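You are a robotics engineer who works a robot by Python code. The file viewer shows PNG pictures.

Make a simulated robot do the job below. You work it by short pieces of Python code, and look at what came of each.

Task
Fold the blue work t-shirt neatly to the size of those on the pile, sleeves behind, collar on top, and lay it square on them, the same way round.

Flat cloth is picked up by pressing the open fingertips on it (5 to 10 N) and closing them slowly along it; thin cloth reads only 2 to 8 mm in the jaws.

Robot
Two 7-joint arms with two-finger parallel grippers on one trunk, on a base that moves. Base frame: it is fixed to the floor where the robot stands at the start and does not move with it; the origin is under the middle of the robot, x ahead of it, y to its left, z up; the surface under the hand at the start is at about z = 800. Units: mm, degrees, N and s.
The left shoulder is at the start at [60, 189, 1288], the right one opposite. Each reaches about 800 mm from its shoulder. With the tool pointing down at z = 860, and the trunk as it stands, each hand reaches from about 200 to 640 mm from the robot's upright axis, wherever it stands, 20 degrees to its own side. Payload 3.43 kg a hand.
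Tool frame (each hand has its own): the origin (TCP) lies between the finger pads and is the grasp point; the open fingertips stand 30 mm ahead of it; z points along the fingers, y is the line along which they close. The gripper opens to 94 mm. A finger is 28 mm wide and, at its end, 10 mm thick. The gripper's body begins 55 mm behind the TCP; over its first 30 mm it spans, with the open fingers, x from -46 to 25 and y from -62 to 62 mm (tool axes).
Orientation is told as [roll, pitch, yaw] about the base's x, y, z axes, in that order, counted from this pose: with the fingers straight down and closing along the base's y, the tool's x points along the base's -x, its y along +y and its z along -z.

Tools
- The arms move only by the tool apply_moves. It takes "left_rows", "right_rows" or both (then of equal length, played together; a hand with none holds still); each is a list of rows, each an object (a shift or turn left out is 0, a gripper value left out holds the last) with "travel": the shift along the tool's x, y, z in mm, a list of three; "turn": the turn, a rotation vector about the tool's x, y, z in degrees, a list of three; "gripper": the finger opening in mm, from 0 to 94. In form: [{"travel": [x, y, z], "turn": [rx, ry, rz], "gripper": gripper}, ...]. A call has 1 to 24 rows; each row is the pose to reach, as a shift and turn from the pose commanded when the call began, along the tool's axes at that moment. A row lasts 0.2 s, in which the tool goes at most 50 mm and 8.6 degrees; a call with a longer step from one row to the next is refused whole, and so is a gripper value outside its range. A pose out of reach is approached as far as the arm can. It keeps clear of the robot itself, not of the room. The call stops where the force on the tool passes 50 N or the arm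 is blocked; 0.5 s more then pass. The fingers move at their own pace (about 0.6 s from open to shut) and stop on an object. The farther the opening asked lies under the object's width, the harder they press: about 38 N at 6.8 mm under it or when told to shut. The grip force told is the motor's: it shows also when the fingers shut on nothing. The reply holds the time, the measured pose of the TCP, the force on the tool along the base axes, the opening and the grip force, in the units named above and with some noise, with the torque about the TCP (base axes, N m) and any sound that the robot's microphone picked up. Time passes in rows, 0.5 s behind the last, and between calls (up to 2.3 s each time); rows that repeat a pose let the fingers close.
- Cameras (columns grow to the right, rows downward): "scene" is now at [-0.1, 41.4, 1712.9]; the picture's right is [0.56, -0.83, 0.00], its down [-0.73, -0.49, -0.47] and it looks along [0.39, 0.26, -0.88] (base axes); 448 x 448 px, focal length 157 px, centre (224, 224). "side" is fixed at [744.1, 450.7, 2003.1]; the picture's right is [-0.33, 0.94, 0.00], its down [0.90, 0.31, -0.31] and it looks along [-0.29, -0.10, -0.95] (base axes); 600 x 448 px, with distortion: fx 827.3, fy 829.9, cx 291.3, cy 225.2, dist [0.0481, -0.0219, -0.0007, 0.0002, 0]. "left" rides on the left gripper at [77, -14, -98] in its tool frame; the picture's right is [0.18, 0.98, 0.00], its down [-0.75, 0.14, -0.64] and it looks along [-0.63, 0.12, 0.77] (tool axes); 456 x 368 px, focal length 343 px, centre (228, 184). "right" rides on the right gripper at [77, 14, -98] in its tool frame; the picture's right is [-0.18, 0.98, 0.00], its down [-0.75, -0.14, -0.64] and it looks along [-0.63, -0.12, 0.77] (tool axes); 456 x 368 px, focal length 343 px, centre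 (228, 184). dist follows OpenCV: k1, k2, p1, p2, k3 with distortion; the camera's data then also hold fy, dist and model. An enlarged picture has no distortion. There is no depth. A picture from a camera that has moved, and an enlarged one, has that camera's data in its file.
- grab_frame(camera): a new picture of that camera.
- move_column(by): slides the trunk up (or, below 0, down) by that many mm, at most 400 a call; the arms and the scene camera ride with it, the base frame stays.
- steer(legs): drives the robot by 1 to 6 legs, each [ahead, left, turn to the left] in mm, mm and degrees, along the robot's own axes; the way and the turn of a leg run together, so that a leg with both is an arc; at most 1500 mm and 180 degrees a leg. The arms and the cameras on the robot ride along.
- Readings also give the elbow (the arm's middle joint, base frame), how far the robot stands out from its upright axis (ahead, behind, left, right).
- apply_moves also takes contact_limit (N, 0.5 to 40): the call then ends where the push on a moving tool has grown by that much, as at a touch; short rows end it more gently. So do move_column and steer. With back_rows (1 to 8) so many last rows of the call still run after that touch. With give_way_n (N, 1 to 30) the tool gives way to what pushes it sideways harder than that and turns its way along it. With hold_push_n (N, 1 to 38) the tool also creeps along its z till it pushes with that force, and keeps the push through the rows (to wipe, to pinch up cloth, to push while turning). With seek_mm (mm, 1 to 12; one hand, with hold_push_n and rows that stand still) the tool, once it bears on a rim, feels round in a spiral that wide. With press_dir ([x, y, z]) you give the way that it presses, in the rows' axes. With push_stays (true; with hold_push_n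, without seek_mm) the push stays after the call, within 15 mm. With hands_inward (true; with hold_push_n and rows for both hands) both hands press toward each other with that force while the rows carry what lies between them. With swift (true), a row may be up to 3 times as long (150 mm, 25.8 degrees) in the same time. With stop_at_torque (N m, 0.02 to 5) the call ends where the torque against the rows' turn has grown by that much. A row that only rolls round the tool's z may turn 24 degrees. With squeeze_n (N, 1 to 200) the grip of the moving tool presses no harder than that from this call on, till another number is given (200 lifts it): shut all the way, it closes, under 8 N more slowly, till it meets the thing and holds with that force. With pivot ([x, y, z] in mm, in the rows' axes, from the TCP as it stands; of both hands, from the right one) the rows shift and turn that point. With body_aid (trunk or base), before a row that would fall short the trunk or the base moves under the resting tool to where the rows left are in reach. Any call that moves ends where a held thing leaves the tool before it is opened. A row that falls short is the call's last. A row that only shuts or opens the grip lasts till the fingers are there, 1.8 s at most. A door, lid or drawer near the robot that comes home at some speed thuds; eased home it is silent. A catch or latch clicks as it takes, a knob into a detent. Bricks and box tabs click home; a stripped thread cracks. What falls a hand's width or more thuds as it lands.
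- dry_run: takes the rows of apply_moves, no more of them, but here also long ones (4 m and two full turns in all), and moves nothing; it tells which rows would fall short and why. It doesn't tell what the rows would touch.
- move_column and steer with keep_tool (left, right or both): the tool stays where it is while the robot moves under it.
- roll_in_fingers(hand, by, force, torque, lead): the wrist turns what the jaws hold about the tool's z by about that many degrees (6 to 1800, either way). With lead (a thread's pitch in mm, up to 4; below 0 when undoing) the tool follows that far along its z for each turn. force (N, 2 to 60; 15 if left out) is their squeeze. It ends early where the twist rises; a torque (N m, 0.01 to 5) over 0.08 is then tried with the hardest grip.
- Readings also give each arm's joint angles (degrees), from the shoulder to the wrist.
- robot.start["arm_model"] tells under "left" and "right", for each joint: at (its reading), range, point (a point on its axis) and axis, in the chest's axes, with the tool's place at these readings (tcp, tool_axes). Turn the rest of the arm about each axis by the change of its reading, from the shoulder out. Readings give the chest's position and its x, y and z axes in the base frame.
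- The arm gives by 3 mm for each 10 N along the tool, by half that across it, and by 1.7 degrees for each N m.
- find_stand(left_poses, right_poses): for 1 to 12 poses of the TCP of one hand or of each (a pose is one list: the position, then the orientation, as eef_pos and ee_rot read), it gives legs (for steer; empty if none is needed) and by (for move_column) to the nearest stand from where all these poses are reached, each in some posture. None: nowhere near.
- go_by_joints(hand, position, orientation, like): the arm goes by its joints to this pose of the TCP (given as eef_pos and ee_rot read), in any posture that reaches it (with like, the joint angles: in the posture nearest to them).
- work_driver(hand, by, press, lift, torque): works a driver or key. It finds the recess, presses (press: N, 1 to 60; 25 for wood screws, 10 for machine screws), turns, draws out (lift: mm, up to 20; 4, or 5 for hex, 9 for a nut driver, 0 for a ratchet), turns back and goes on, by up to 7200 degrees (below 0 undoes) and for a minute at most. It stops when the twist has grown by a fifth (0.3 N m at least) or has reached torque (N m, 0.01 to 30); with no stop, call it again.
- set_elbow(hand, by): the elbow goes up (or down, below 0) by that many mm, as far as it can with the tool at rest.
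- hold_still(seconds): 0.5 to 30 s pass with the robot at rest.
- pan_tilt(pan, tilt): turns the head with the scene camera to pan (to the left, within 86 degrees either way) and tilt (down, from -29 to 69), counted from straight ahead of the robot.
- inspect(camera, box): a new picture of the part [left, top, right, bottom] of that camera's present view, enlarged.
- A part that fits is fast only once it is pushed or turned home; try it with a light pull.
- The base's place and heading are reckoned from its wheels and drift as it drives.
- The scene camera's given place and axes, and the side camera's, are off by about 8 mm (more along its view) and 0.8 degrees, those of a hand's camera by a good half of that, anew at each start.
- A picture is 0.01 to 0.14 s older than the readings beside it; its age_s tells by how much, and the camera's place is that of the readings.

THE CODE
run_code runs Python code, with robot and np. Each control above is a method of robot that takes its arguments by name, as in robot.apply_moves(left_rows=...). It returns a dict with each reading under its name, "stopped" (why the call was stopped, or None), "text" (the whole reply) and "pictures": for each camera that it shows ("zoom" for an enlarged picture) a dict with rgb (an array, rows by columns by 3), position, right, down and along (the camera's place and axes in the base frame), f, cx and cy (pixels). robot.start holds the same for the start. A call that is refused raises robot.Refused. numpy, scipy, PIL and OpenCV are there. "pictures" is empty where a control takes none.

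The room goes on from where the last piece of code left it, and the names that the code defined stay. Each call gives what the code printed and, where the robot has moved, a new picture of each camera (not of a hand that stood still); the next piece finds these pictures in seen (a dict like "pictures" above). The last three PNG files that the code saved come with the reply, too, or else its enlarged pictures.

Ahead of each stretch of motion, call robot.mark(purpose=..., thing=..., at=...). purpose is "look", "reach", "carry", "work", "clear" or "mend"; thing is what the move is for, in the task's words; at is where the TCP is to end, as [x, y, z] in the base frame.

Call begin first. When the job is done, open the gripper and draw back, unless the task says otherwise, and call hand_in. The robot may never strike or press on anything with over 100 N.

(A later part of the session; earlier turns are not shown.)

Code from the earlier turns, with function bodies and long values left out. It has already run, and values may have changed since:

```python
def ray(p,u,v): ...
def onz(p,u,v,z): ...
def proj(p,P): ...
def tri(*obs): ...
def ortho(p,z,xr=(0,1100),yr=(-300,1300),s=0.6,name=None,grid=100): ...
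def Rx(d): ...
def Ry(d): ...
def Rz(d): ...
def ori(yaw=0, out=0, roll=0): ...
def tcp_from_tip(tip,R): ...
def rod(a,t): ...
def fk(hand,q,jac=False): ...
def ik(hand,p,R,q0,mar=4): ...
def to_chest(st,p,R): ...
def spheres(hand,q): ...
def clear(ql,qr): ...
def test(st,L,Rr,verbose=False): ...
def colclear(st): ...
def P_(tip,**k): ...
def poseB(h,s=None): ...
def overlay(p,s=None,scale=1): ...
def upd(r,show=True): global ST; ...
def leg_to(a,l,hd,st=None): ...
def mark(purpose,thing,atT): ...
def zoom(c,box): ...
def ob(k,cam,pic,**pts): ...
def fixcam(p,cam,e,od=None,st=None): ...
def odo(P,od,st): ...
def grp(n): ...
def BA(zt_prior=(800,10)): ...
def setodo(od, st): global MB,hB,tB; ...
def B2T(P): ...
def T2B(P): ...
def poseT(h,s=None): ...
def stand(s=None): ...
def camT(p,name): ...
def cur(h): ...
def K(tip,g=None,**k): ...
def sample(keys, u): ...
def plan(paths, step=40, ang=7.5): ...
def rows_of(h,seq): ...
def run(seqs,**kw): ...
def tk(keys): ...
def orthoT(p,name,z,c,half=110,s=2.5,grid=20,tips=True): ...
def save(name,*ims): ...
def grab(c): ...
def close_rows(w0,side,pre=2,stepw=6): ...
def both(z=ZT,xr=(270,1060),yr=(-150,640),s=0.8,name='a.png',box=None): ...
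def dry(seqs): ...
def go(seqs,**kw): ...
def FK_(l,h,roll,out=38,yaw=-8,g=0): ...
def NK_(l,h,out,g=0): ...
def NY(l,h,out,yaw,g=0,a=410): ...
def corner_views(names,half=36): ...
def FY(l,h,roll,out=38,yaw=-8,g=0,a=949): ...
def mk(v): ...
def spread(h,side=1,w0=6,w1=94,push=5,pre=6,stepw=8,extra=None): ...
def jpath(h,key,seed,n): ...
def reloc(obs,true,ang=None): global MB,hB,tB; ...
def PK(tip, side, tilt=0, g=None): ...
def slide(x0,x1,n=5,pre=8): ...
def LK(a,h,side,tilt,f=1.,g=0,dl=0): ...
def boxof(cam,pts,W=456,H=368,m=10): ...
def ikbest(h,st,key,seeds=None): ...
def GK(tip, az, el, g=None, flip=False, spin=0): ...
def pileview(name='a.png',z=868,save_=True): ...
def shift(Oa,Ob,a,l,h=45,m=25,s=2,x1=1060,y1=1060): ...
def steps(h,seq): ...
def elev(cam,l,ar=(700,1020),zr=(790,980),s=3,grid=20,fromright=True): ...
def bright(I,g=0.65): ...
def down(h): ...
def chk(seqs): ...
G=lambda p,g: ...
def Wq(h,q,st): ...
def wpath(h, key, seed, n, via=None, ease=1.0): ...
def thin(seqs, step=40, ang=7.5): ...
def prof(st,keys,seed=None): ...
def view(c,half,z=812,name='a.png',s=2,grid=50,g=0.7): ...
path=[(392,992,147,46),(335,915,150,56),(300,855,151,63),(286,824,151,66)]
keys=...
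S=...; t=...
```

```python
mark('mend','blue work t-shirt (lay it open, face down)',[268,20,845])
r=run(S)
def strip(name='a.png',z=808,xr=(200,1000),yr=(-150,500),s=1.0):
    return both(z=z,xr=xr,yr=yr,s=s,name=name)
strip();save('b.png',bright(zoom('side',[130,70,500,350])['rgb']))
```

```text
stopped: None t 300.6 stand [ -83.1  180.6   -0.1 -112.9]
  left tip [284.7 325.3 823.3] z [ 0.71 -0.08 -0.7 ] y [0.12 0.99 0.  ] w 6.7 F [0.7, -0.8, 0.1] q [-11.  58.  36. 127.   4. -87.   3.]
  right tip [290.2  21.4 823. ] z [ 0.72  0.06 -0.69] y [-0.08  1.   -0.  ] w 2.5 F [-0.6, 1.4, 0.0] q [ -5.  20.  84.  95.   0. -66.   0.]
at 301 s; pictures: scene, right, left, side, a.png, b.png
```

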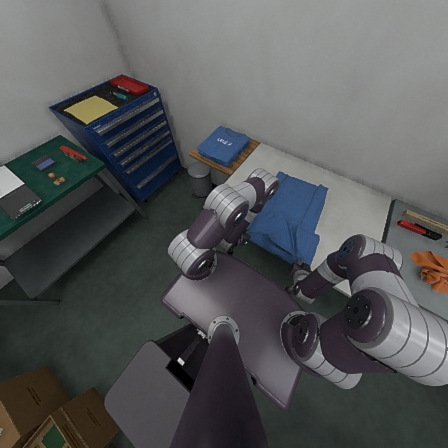

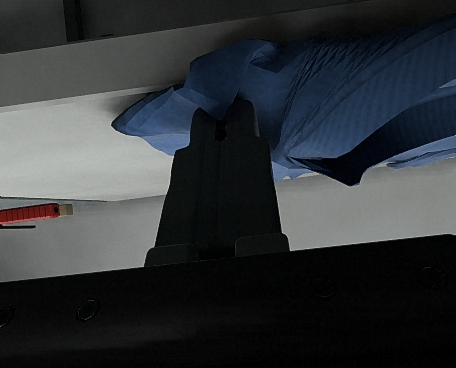

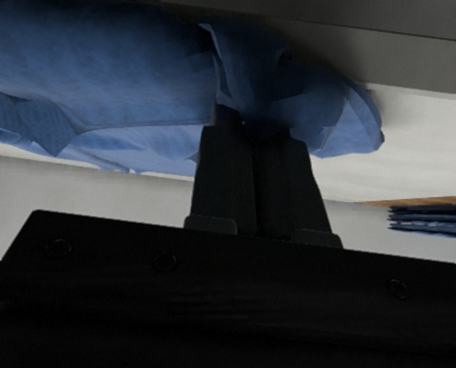

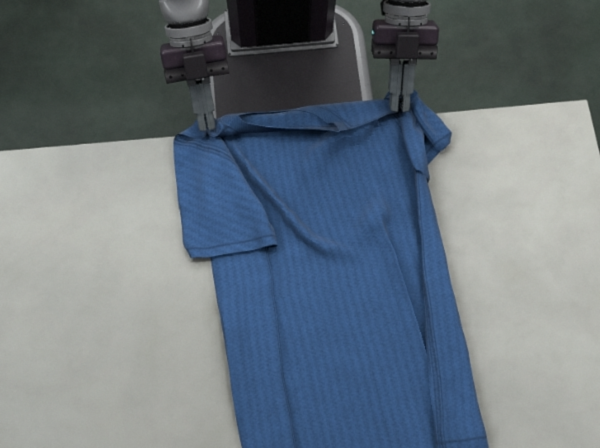

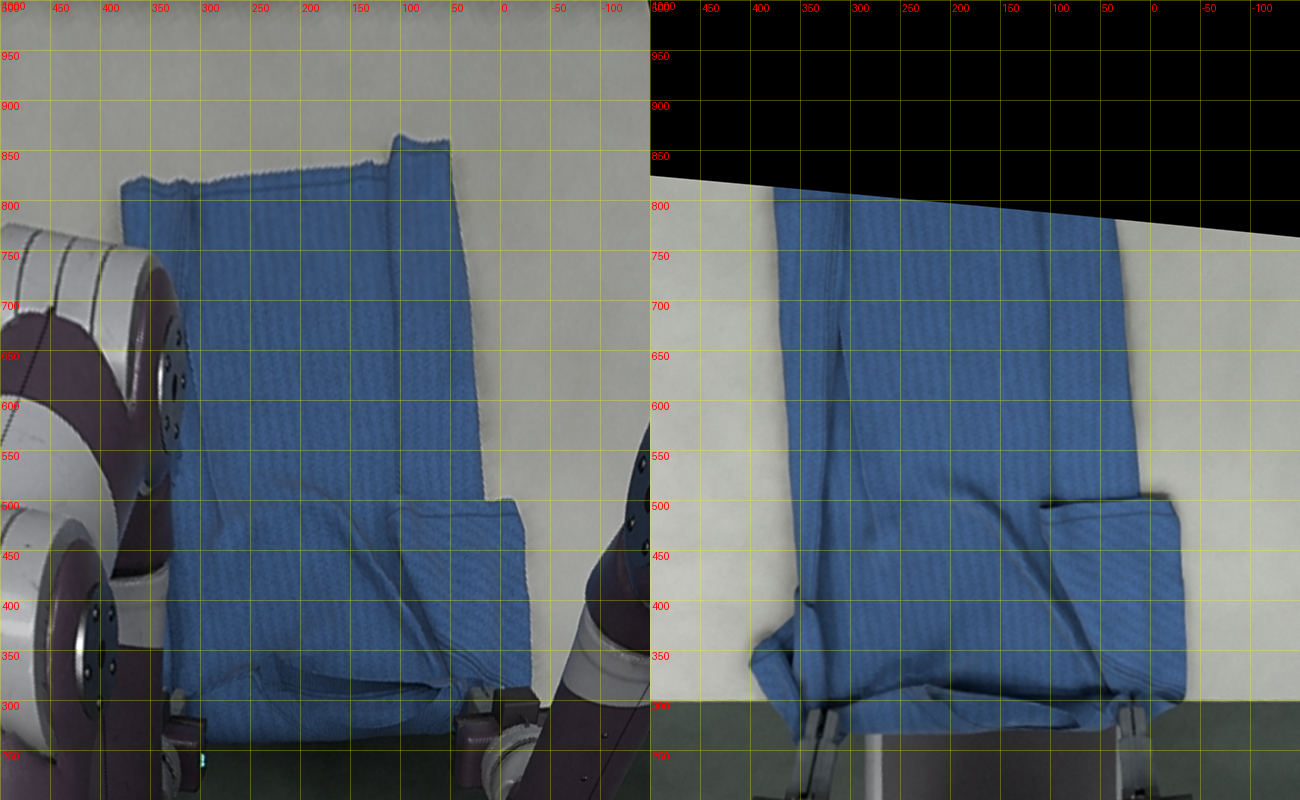

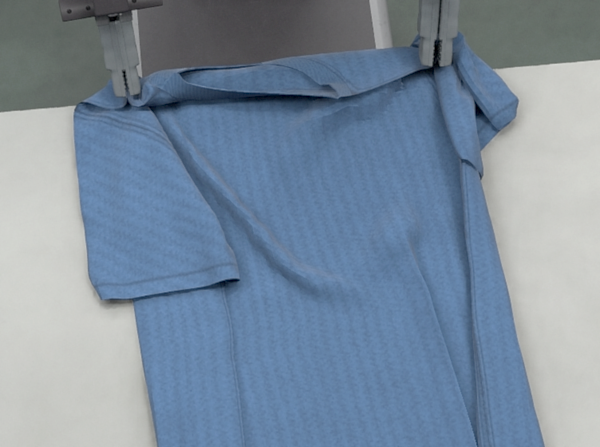

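```python
S=plan(dict(left=[K([264,325,815],0,yaw=-8,out=38),K([254,325,782],0,yaw=-8,out=30)],right=[K([268,21,815],0,yaw=6,out=38),K([256,21,782],0,yaw=6,out=30)]),step=14,ang=4)
r=go(S)
strip();save('b.png',bright(zoom('side',[130,70,500,350])['rgb']))
```

```text
6 rows; every row is in reach
stopped: None t 302.5 stand [ -83.1  180.6   -0.1 -112.9]
  left tip [253.6 324.6 782.1] z [ 0.5  -0.08 -0.86] y [ 0.14  0.99 -0.01] w 6.5 F [1.1, -0.7, 0.0] q [-11.  59.  31. 127.   1. -67.   2.]
  right tip [256.4  20.4 781.8] z [ 0.49  0.06 -0.87] y [-0.11  0.99  0.  ] w 2.5 F [-0.3, 1.6, 0.2] q [ -5.  24.  78.  96.  -1. -48.  -1.]
at 303 s; pictures: scene, right, left, side, a.png, b.png
```

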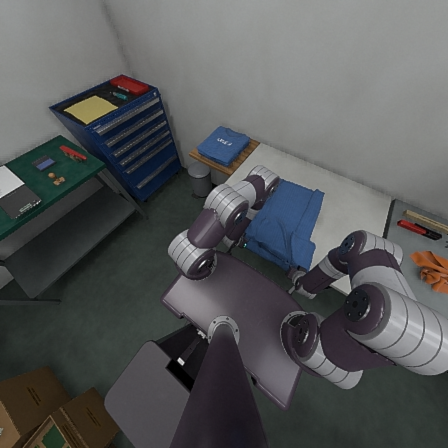

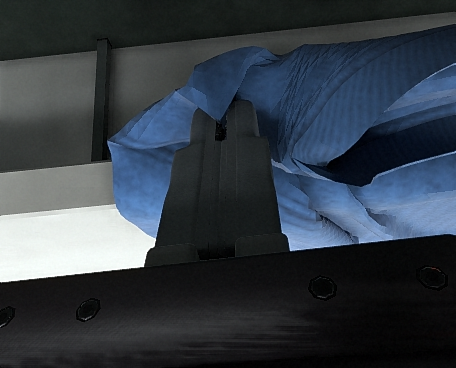

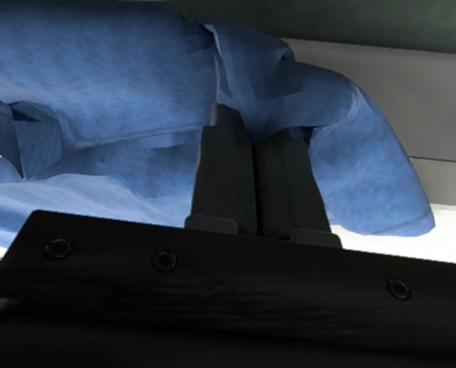

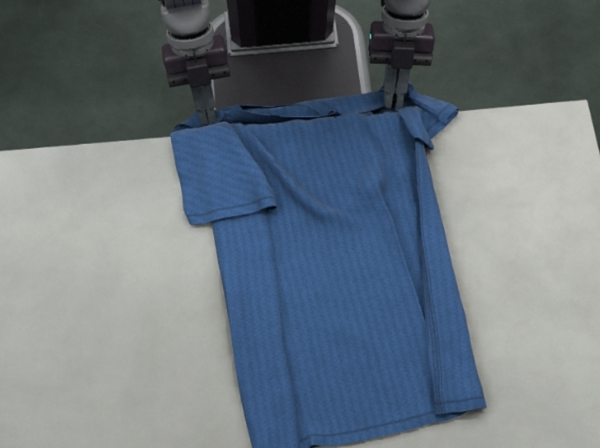

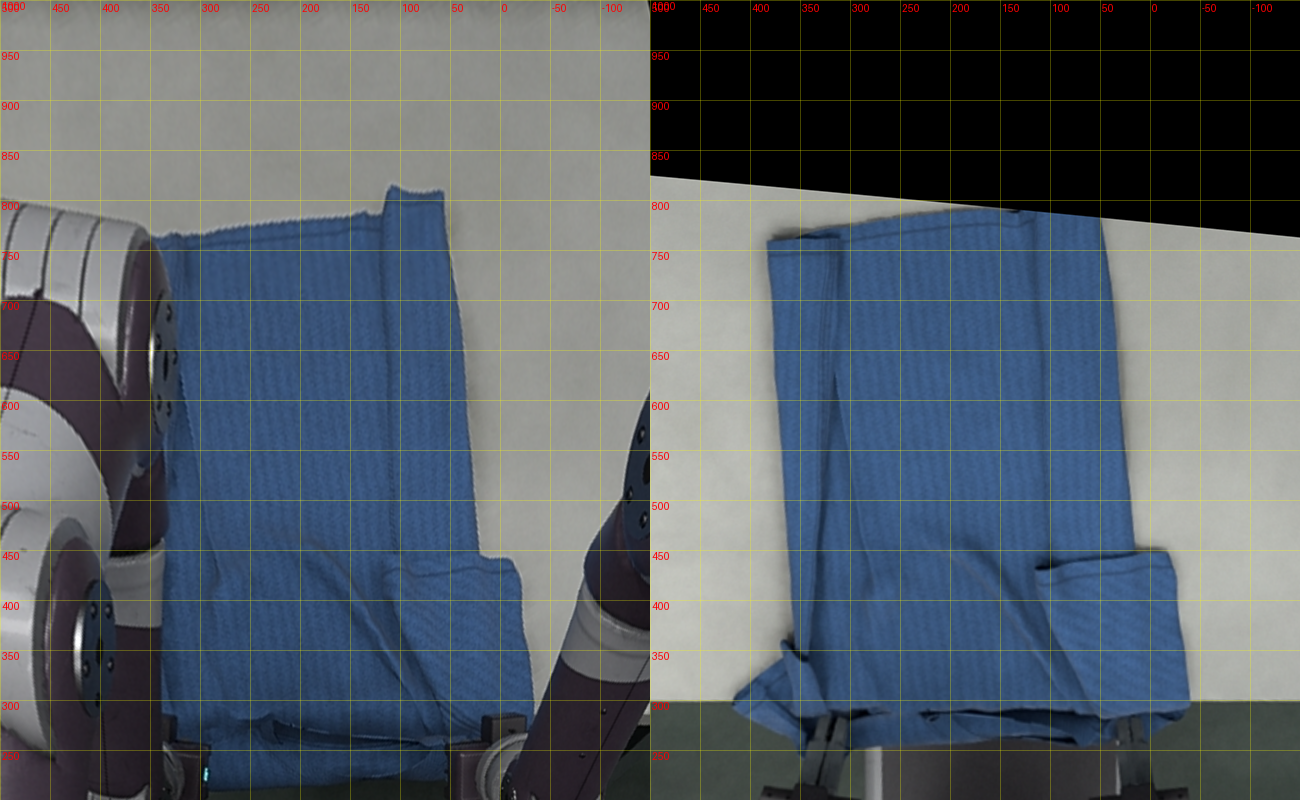

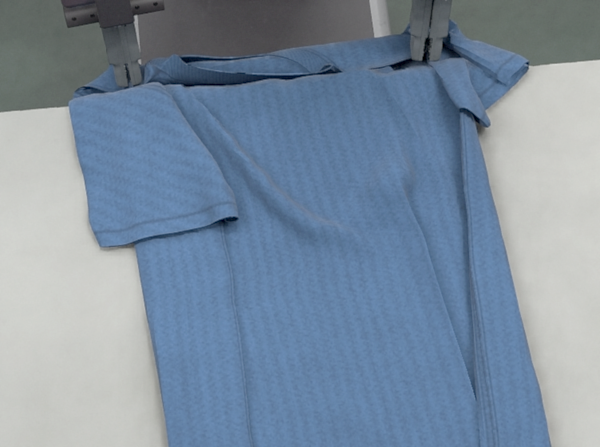

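```python
mark('mend','blue work t-shirt (hold it down on the table)',[585,150,835])
k0=K([256,21,782],30,yaw=6,out=30)
r=go(dict(right=[k0,K([250,20,800],30,yaw=6,out=30),K([245,20,830],30,yaw=6,out=30),K([250,22,860],30,yaw=6,out=30)]))
S=thin(dict(right=wpath('right',K([600,150,822],34,yaw=14,out=27),[-14,70,20,60,0,20,0],40,via=[[330,40,940],[560,140,900]])),step=40,ang=6)
r=go(S)
r=upd(robot.apply_moves(right_rows=[dict(travel=[0,0,0])]*7,hold_push_n=4,press_dir=down('right'),push_stays=True))
strip();save('b.png',bright(zoom('side',[130,70,500,350])['rgb']))
```

```text
4 rows; every row is in reach
stopped: None t 304.8 stand [ -83.1  180.6   -0.1 -112.9]
  left tip [253.5 325.  781.6] z [ 0.5  -0.08 -0.86] y [ 0.14  0.99 -0.01] w 6.5 F [0.9, 0.0, 0.2] q [-11.  59.  31. 127.   1. -67.   2.]
  right tip [250.   21.9 860.1] z [ 0.5   0.05 -0.87] y [-0.11  0.99 -0.  ] w 29.5 F [0.2, 0.5, -0.2] q [ -6.   6.  71. 115.  -0. -42.  -1.]
right [-15.  76.  11.  45.  -1.  21.   1.] 0.0
11 rows; every row is in reach
stopped: None t 307.9 stand [ -83.1  180.6   -0.2 -112.8]
  left tip [253.8 325.3 781.9] z [ 0.5  -0.08 -0.86] y [ 0.14  0.99 -0.01] w 6.5 F [0.9, 0.0, 0.3] q [-11.  59.  32. 127.   1. -68.   2.]
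  right tip [600.4 149.5 821.9] z [ 0.44  0.11 -0.89] y [-0.24  0.97  0.  ] w 32.6 F [-0.2, 0.4, -0.3] q [-14.  72.  20.  41.   0.  21.   0.]
stopped: None t 309.6 stand [ -83.1  180.6   -0.1 -112.6]
  left tip [253.6 325.3 782. ] z [ 0.5  -0.08 -0.86] y [ 0.14  0.99 -0.01] w 6.5 F [0.6, 0.1, 0.2] q [-11.  59.  32. 127.   1. -68.   2.]
  right tip [601.  149.8 811.4] z [ 0.44  0.11 -0.89] y [-0.23  0.97  0.  ] w 32.6 F [0.5, 0.3, 2.1] q [-14.  74.  19.  39.   0.  21.   0.]
at 310 s; pictures: scene, right, side, a.png, b.png
```

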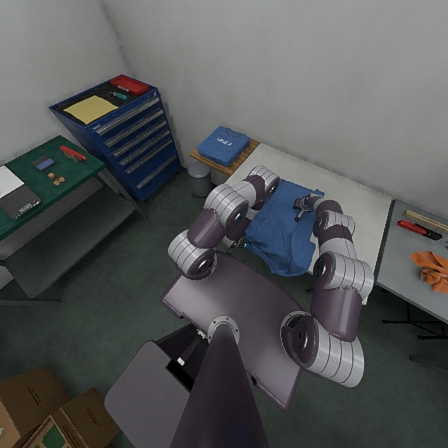

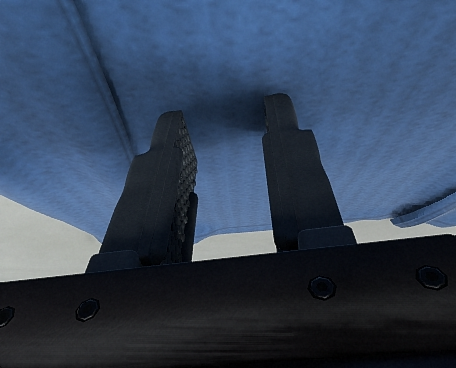

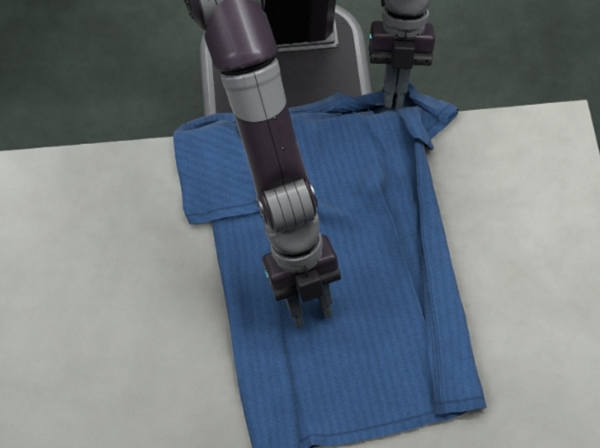

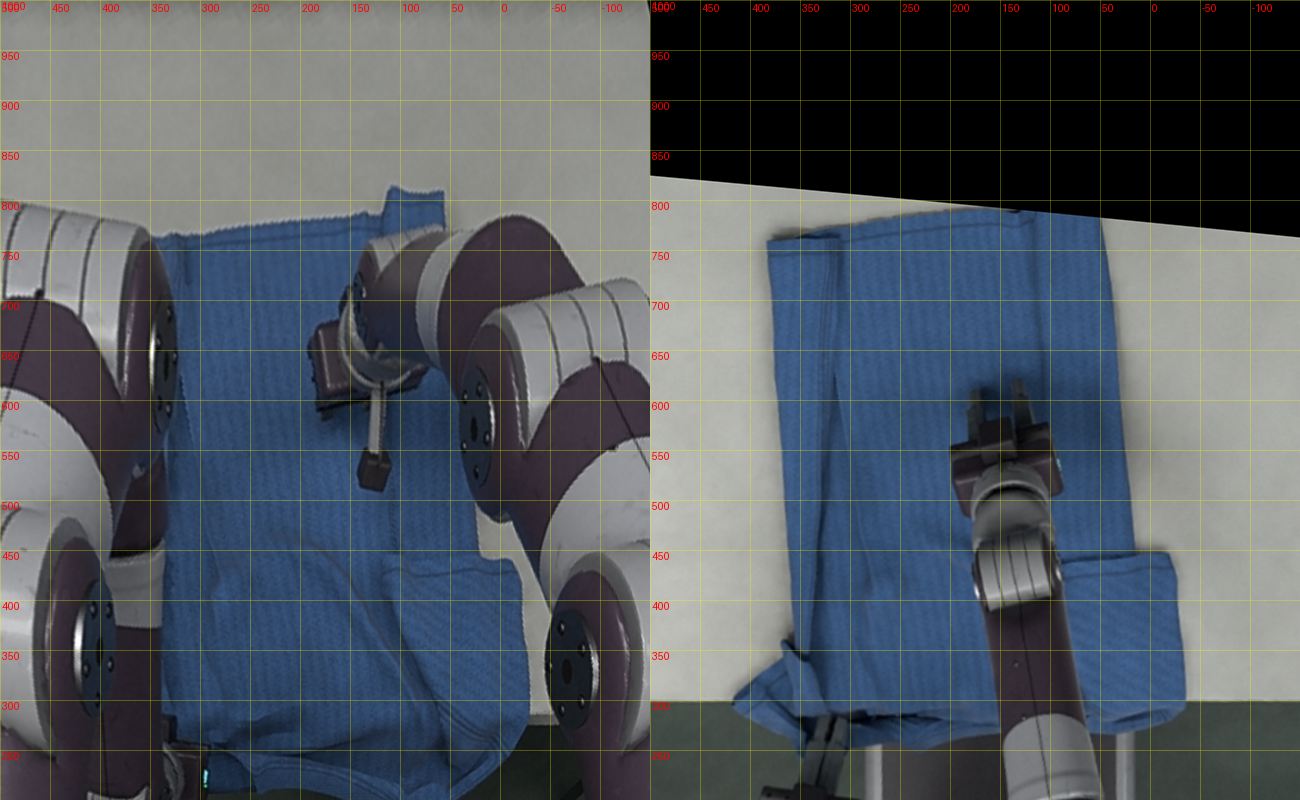

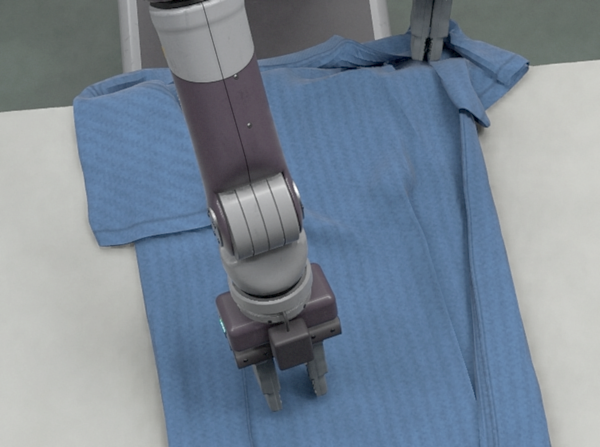

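```python
mark('mend','blue work t-shirt (left flap at the hem)',[690,345,905])
o=dict(yaw=-8,out=30)
r=go(dict(left=[K([254,325,782],32,**o),K([248,326,800],32,**o),K([243,326,830],32,**o),K([248,326,862],32,**o)]))
S=thin(dict(left=wpath('left',K([550,345,885],34,yaw=-2,out=30),[-2,60,20,60,0,20,0],40,via=[[320,335,930],[480,345,920]])),step=40,ang=6)
r=go(S)
r=upd(robot.steer(legs=[leg_to(75,182,0)],keep_tool='right'))
strip();save('b.png',bright(zoom('side',[130,70,500,350])['rgb']))
```

```text
4 rows; every row is in reach
stopped: None t 310.9 stand [ -83.1  180.6   -0.1 -115.2]
  left tip [248.3 326.7 862.1] z [ 0.49 -0.07 -0.87] y [ 0.14  0.99 -0.  ] w 32.4 F [0.6, 0.0, -0.1] q [-11.  40.  31. 140.   2. -60.   2.]
  right tip [601.3 149.6 811.1] z [ 0.44  0.11 -0.89] y [-0.23  0.97  0.  ] w 32.6 F [-0.9, 0.2, 4.3] q [-14.  74.  19.  39.   0.  21.   0.]
left [-2. 47. 27. 72. -0.  4.  1.] 0.2
8 rows; every row is in reach
stopped: None t 313.5 stand [ -83.1  180.6   -0.1 -115.3]
  left tip [550.5 343.5 884.8] z [ 0.5  -0.02 -0.86] y [0.04 1.   0.  ] w 32.4 F [0.7, 0.3, 0.2] q [ -3.  60.  -3.  94.  17.  -2. -17.]
  right tip [601.5 149.7 811.1] z [ 0.44  0.11 -0.89] y [-0.24  0.97  0.  ] w 32.6 F [-0.8, 0.1, 4.5] q [-14.  74.  19.  40.   0.  21.   0.]
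stopped: None t 317.4 stand [  76.9  185.5    0.1 -115.2]
  left tip [709.7 345.4 885.4] z [ 0.5  -0.02 -0.86] y [0.04 1.   0.  ] w 32.4 F [0.3, -0.1, -0.1] q [ -3.  60.  -3.  94.  18.  -1. -17.]
  right tip [603.4 149.  810.8] z [ 0.44  0.11 -0.89] y [-0.24  0.97  0.  ] w 32.6 F [1.2, 0.2, 3.2] q [-20.  26.  82.  40. -28.   5.  33.]
at 317 s; pictures: scene, left, side, a.png, b.png
```

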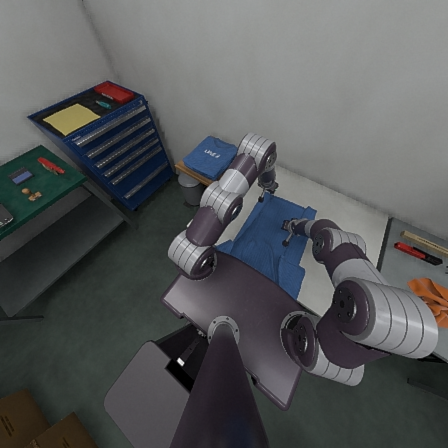

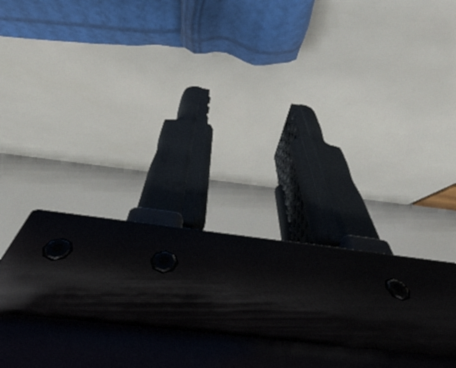

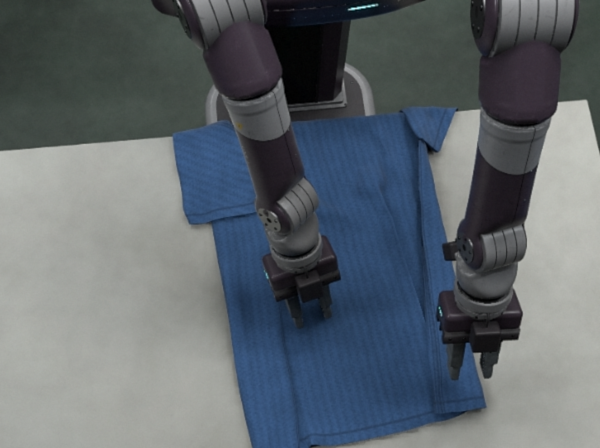

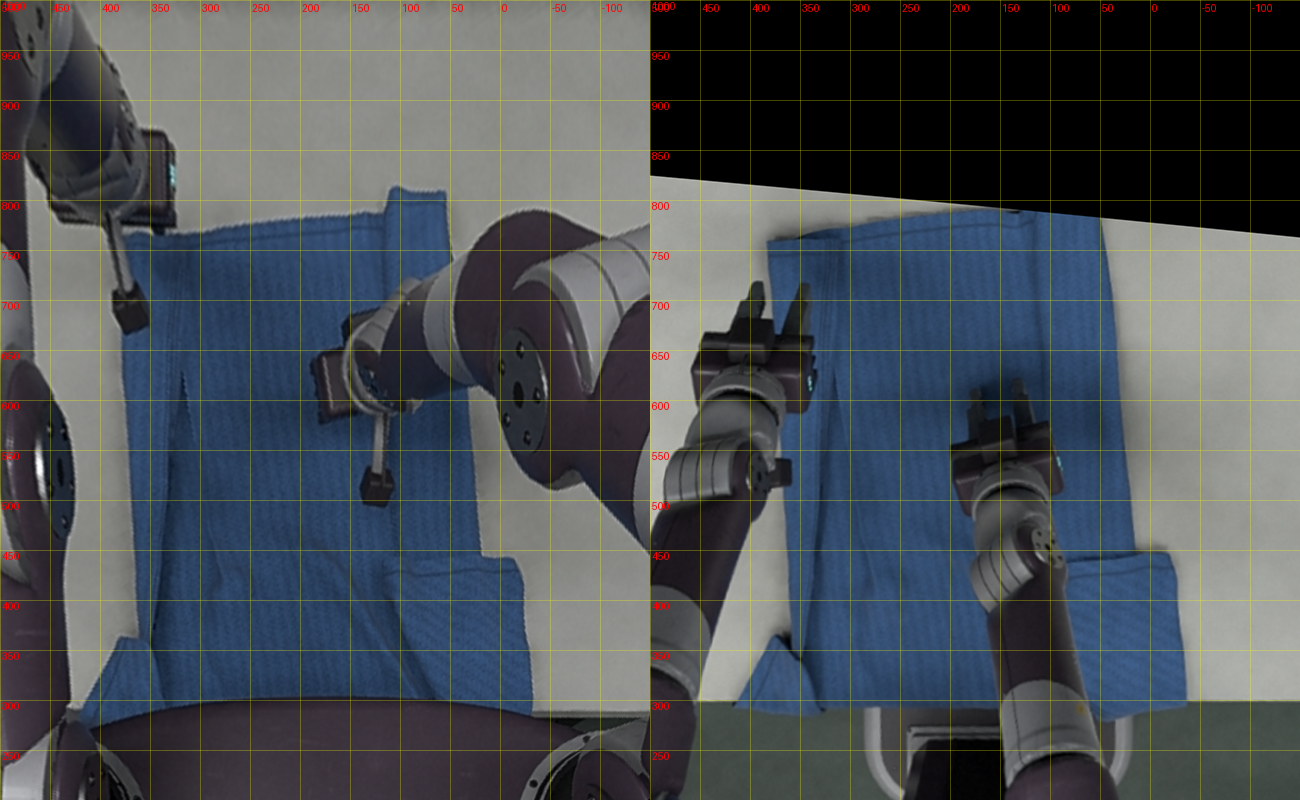

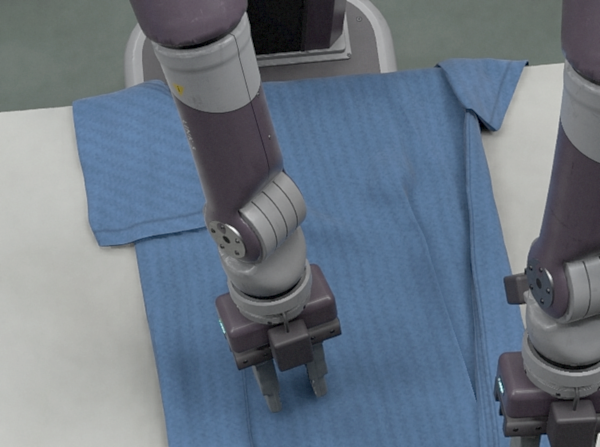

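```python
A=orthoT(grab('left'),'left',808,(745,335),half=70,s=3.4,grid=20,tips=False)
B=view((775,100),70,z=808,name=None,s=3.4,grid=20)
z=zoom('side',[410,350,510,448]);C=orthoT(z,'side',808,(735,335),half=70,s=3.4,grid=20,tips=False)
save('a.png',bright(A,0.8),bright(C,0.8),B)
```

```text
at 317 s; pictures: a.png
```

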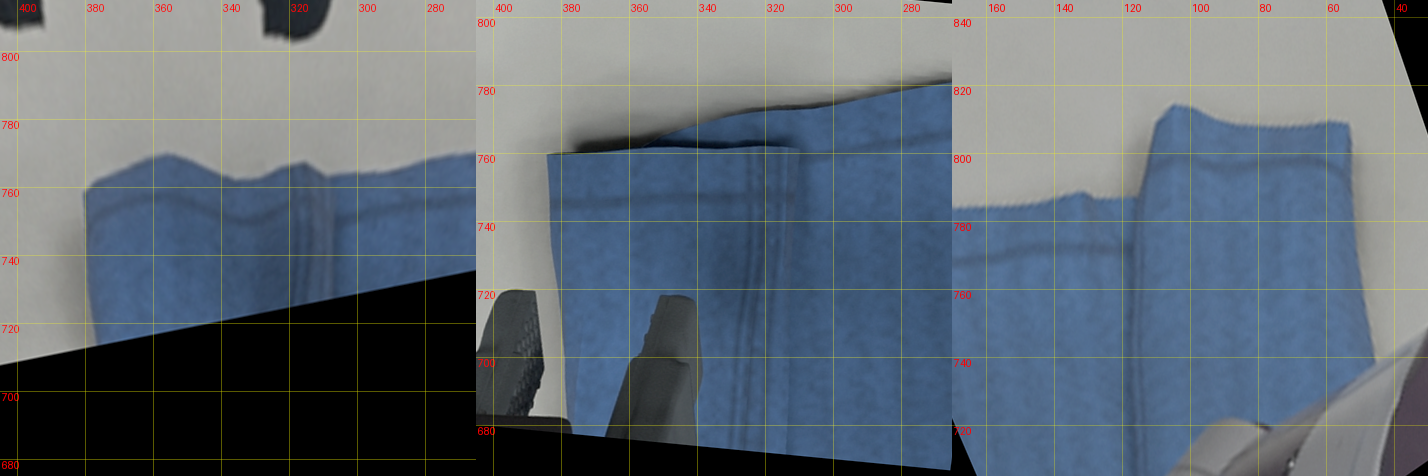

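```python
mark('mend','blue work t-shirt (left flap at the hem)',[730,326,840])
OL=dict(yaw=-2,out=28)
S=thin(dict(left=wpath('left',K([745,342,818],36,**OL),[-2,70,10,60,0,15,0],20,via=[[738,343,860]])),step=20,ang=5)
r=go(S)
r=upd(robot.apply_moves(left_rows=close_rows(36,-1,pre=4),hold_push_n=3,press_dir=down('left')))
mark('mend','blue work t-shirt (right flap at the hem)',[772,99,838])
OR=dict(yaw=6,out=33)
S=thin(dict(right=wpath('right',K([790,83,820],36,**OR),[-6,70,10,60,0,15,0],30,via=[[603,149,880],[770,85,880]])),step=32,ang=5)
t=cur('left')[0];n=len(S['right']);S['left']=[K([t[0],t[1],t[2]+min(6,3*(i+1))],0,**OL) for i in range(n)]
r=go(S)
r=upd(robot.apply_moves(right_rows=close_rows(36,1,pre=4),hold_push_n=3,press_dir=down('right')))
strip();save('b.png',bright(zoom('side',[200,250,500,448])['rgb']))
```

```text
left [-3. 69. 12. 62. -2.  9.  3.] 0.2
4 rows; every row is in reach
stopped: None t 318.7 stand [  76.7  185.4    0.1 -115.2]
  left tip [745.  342.4 818.2] z [ 0.47 -0.02 -0.88] y [0.04 1.   0.  ] w 35.5 F [0.5, 0.0, -0.1] q [-3. 77. -7. 76. -6.  6.  7.]
  right tip [603.4 149.1 810.8] z [ 0.44  0.11 -0.89] y [-0.24  0.97  0.  ] w 32.6 F [0.6, 0.1, 3.4] q [-20.  26.  82.  40. -28.   5.  33.]
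stopped: None t 321.1 stand [  76.7  185.4    0.1 -115.2]
  left tip [744.9 326.8 808.5] z [ 0.47 -0.02 -0.88] y [ 0.04  1.   -0.01] w 2.5 F [0.2, 1.0, 2.6] q [ -5.  78.  -6.  75. -10.   6.  12.]
  right tip [603.4 149.1 810.8] z [ 0.44  0.11 -0.89] y [-0.24  0.97  0.  ] w 32.6 F [0.4, -0.1, 3.8] q [-20.  26.  82.  40. -28.   5.  33.]
right [-8. 78.  7. 50. -5. 12.  7.] 0.2
8 rows; every row is in reach
stopped: None t 323.8 stand [  76.7  185.4    0.1 -115.2]
  left tip [744.5 325.8 813.1] z [ 0.47 -0.01 -0.88] y [0.04 1.   0.01] w 2.5 F [0.3, 0.1, 0.4] q [ -5.  77.  -6.  75. -17.   6.  20.]
  right tip [789.   82.8 817.4] z [ 0.54  0.05 -0.84] y [-0.1   0.99 -0.01] w 35.6 F [-0.3, 0.6, -0.2] q [-8. 69. 32. 28. -5. 17.  6.]
stopped: None t 326.3 stand [  76.7  185.4    0.1 -115.2]
  left tip [744.4 325.6 813.1] z [ 0.47 -0.01 -0.88] y [0.04 1.   0.01] w 2.5 F [0.1, 0.3, 0.4] q [ -5.  77.  -6.  75. -17.   6.  20.]
  right tip [788.1  98.1 814.7] z [ 0.54  0.06 -0.84] y [-0.11  0.99 -0.  ] w 4.7 F [0.0, -0.6, 2.2] q [-10.  70.  32.  27.  -7.  18.  10.]
at 326 s; pictures: scene, right, left, side, a.png, b.png
```

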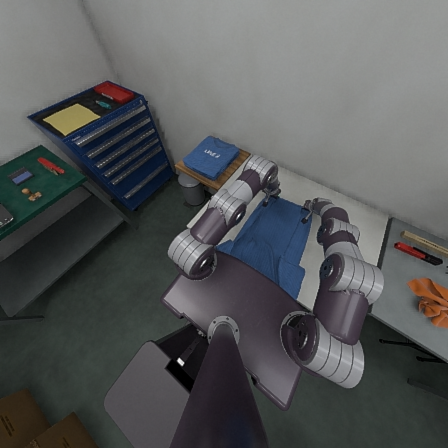

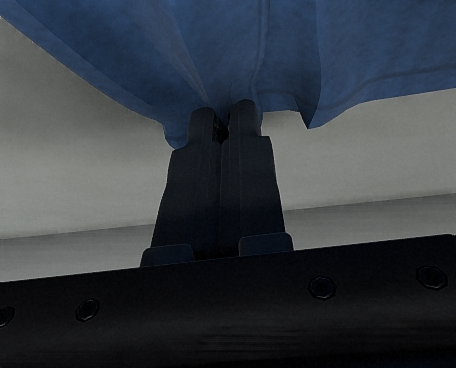

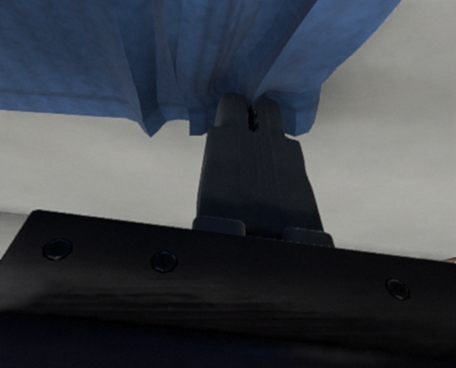

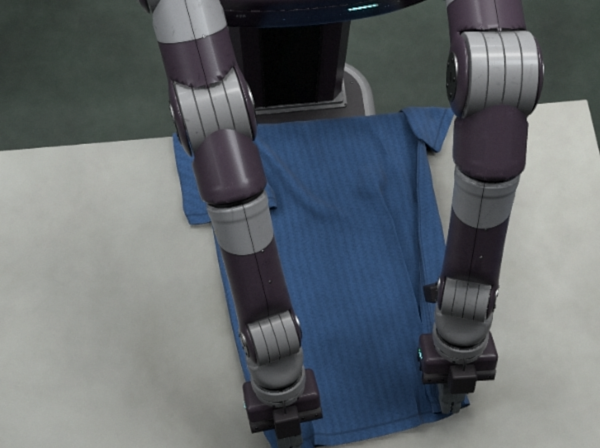

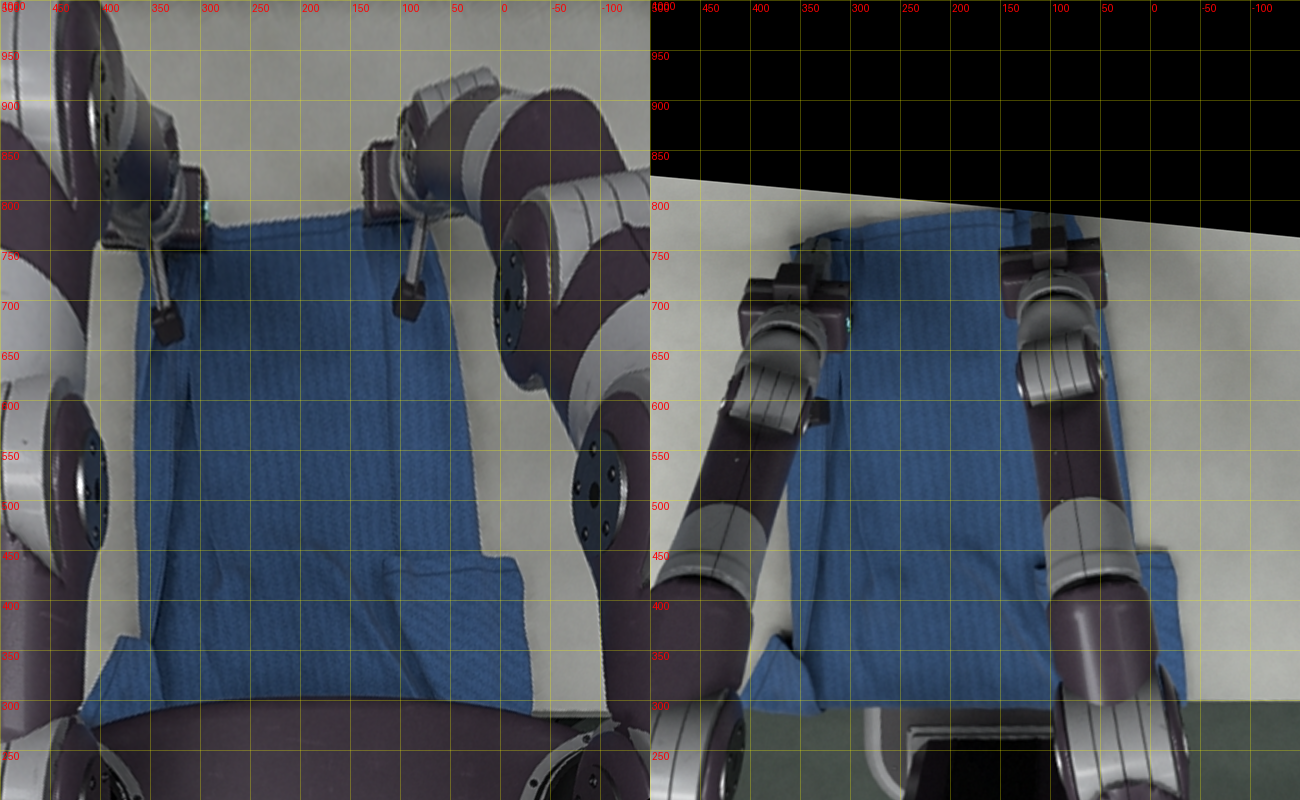

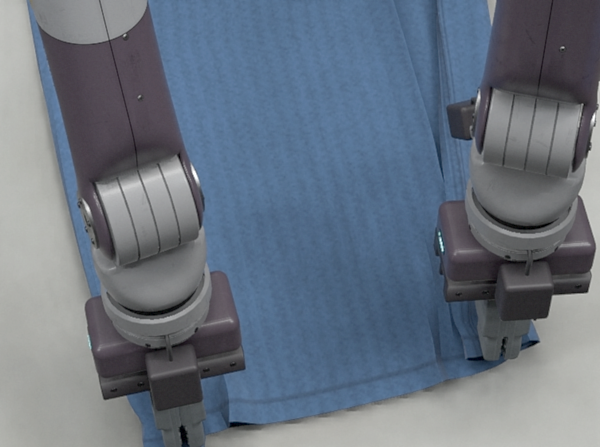

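```python
mark('mend','blue work t-shirt (pull it square onto the table)',[905,66,848])
r=go(plan(dict(left=[K([752,320,824],0,yaw=-4,out=30),K([790,300,824],0,yaw=-6,out=33)],right=[K([789,101,825],0,**OR),K([790,106,824],0,**OR)]),step=14))
r=upd(robot.steer(legs=[leg_to(207,145,0)]))
strip();save('b.png',bright(zoom('side',[130,70,500,350])['rgb']))
```

```text
4 rows; every row is in reach
stopped: None t 327.6 stand [  76.7  185.4    0.1 -115.2]
  left tip [789.5 299.7 823.8] z [ 0.54 -0.06 -0.84] y [ 0.1  1.  -0. ] w 2.5 F [-0.4, 0.0, 0.0] q [-6. 83. -9. 65. -3.  8.  4.]
  right tip [789.4 106.2 822.5] z [ 0.54  0.06 -0.84] y [-0.11  0.99 -0.  ] w 4.5 F [-0.2, 0.6, -0.2] q [-11.  70.  32.  28.  -8.  19.  11.]
stopped: None t 329.6 stand [ 209.9  147.6   -0.2 -115.2]
  left tip [920.6 257.8 823.7] z [ 0.54 -0.06 -0.84] y [ 0.1  1.  -0. ] w 2.5 F [0.4, 0.1, -0.1] q [-6. 83. -9. 65. -2.  8.  3.]
  right tip [919.8  64.  823. ] z [ 0.54  0.05 -0.84] y [-0.1   0.99 -0.  ] w 4.5 F [0.1, 0.4, -0.1] q [-11.  70.  32.  28.  -8.  19.  11.]
at 330 s; pictures: scene, right, left, side, a.png, b.png
```

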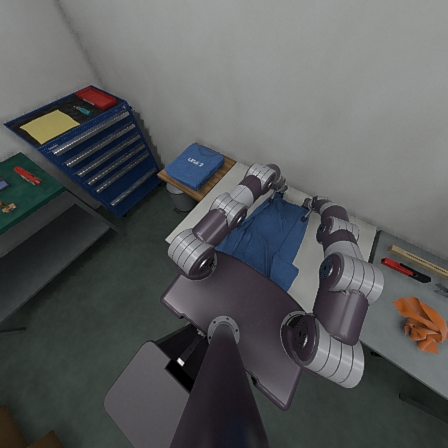

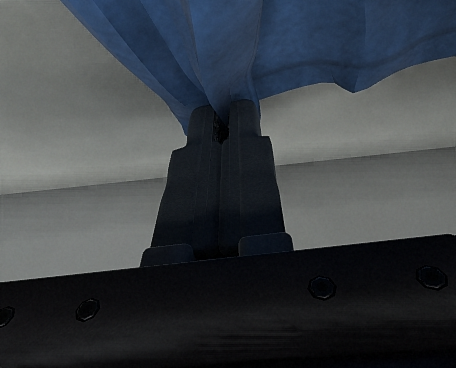

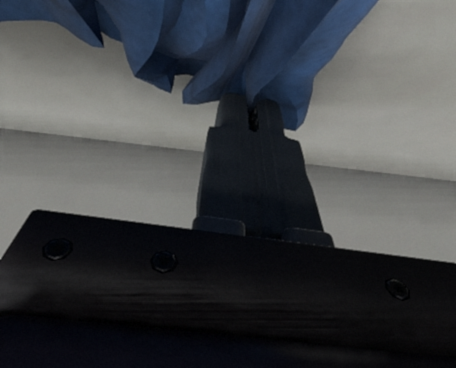

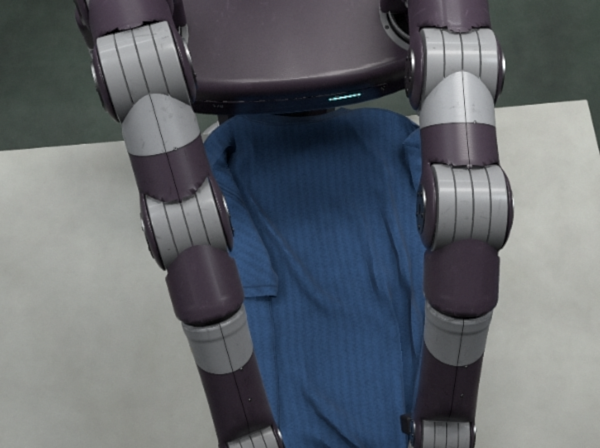

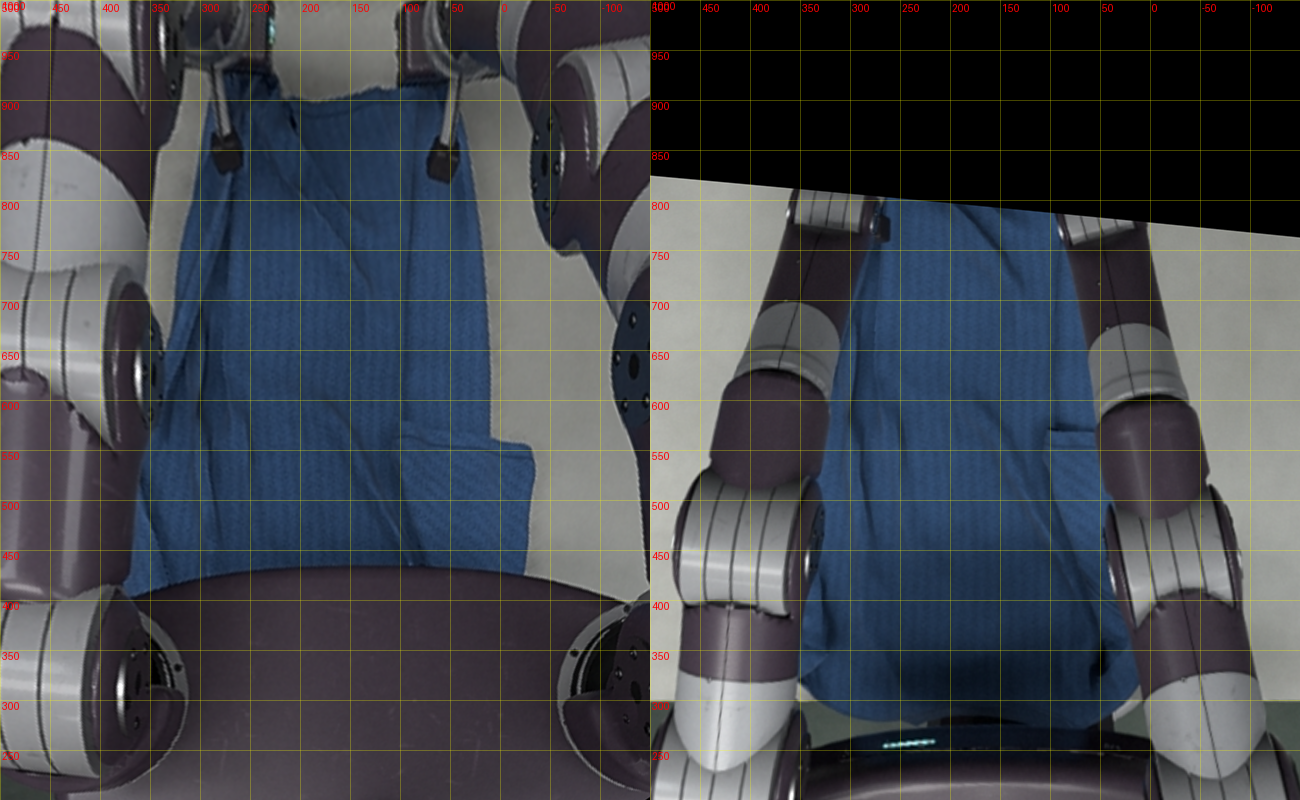

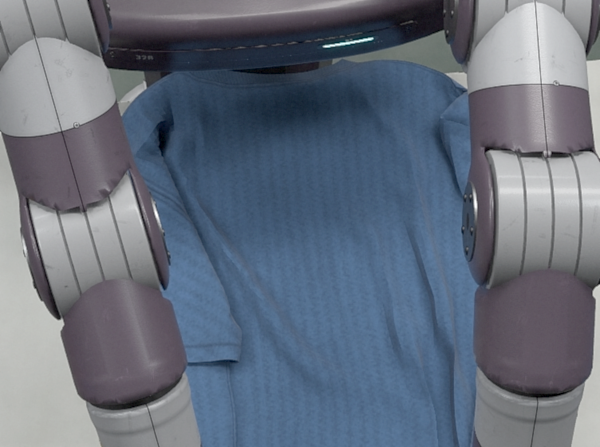

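```python
c=161
def HK(a,w,z,g=0,out=33,c_=None):
    cc=c if c_ is None else c_
    return K([a,cc+w,z],g,yaw=-(186-w)/12,out=out),K([a,cc-w,z],g,yaw=(200-w)/14,out=out)
def two(path,**k):
    ks=[HK(*p,**k) for p in path];return dict(left=[x[0] for x in ks],right=[x[1] for x in ks])
mark('mend','blue work t-shirt (draw the hem flat)',[905,-10,875])
r=go(plan(two([(920,118,850),(920,145,858),(920,168,850)]),step=14))
save('a.png',view((760,160),260,z=808,name=None,s=1.5));save('b.png',bright(grab('left')['rgb']),bright(grab('right')['rgb']))
```

```text
7 rows; every row is in reach
stopped: None t 331.6 stand [ 209.9  147.6   -0.2 -115.3]
  left tip [920.7 329.1 850.1] z [ 0.54 -0.01 -0.84] y [0.03 1.   0.  ] w 2.3 F [0.5, -0.3, -0.2] q [ 0. 78. -8. 69.  4.  8. -6.]
  right tip [919.9  -6.6 850. ] z [ 0.54  0.02 -0.84] y [-0.04  1.    0.  ] w 4.5 F [-0.1, 0.5, -0.6] q [-4. 62. 35. 33. -2. 17.  2.]
at 332 s; pictures: scene, right, left, side, a.png, b.png
```

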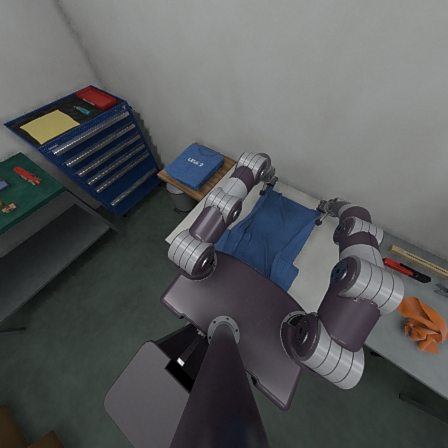

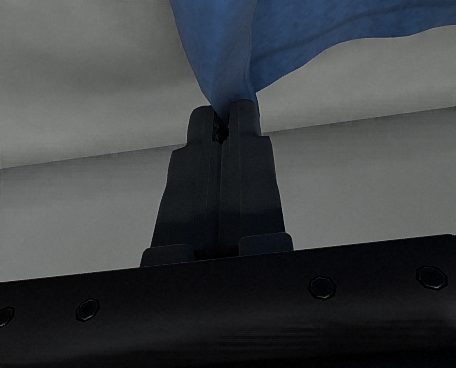

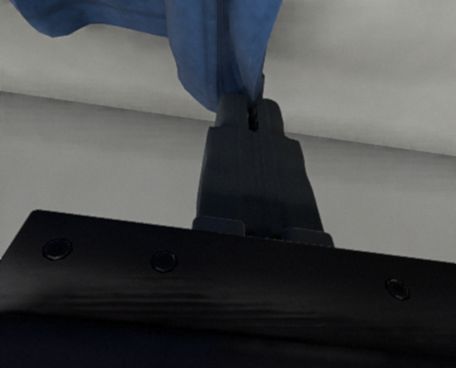

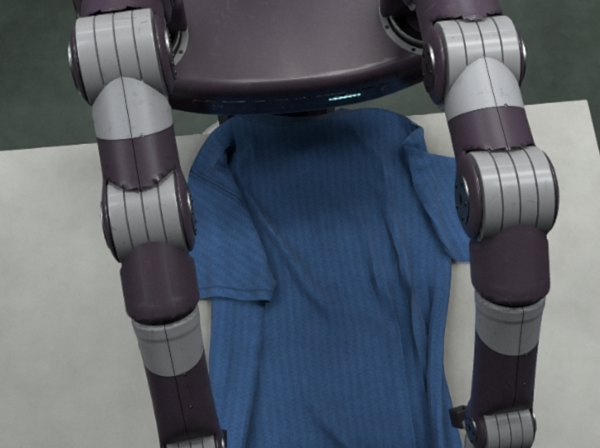

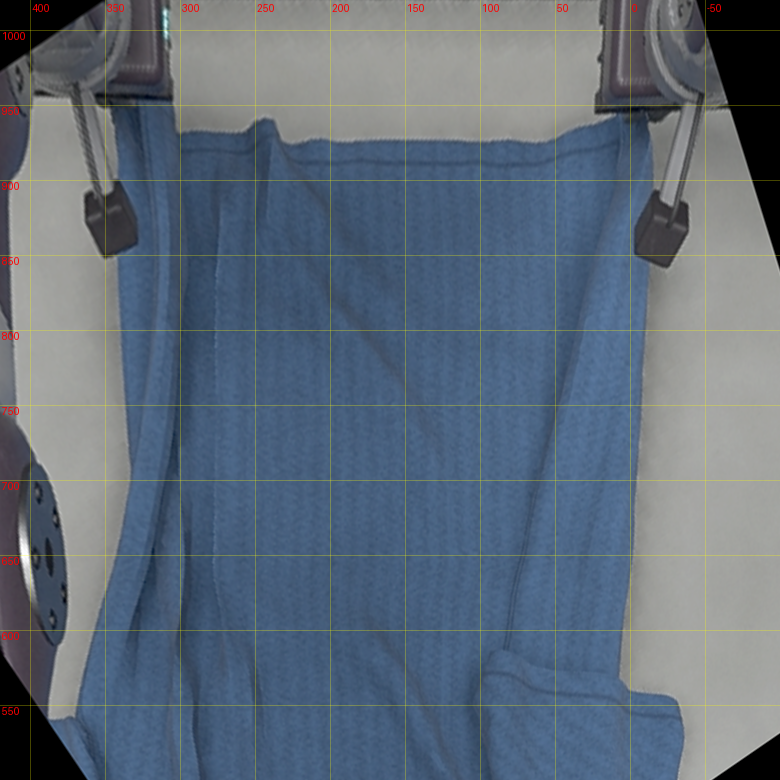

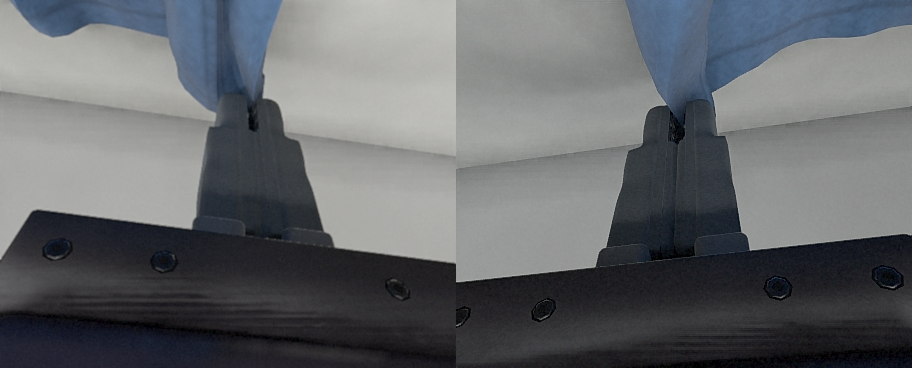

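```python
r=go(plan(dict(left=[K([918,352,838],0,yaw=0,out=33),K([916,372,828],0,yaw=1,out=33)],right=[K([920,-8,838],0,yaw=2,out=33),K([920,-10,828],0,yaw=2,out=33)]),step=12))
save('a.png',view((760,180),260,z=808,name=None,s=1.5));save('b.png',bright(grab('left')['rgb']),bright(grab('right')['rgb']))
```

```text
5 rows; every row is in reach
stopped: None t 333.7 stand [ 209.9  147.6   -0.2 -115.3]
  left tip [915.4 372.1 828. ] z [ 0.55  0.01 -0.84] y [-0.02  1.   -0.  ] w 2.5 F [0.7, -0.6, -0.1] q [  4.  79.  -6.  68.  16.   6. -18.]
  right tip [919.8 -10.1 827.8] z [ 0.55  0.02 -0.84] y [-0.03  1.   -0.  ] w 4.7 F [-0.1, 0.7, -0.4] q [-4. 65. 35. 32. -3. 15.  4.]
at 335 s; pictures: scene, right, left, side, a.png, b.png
```

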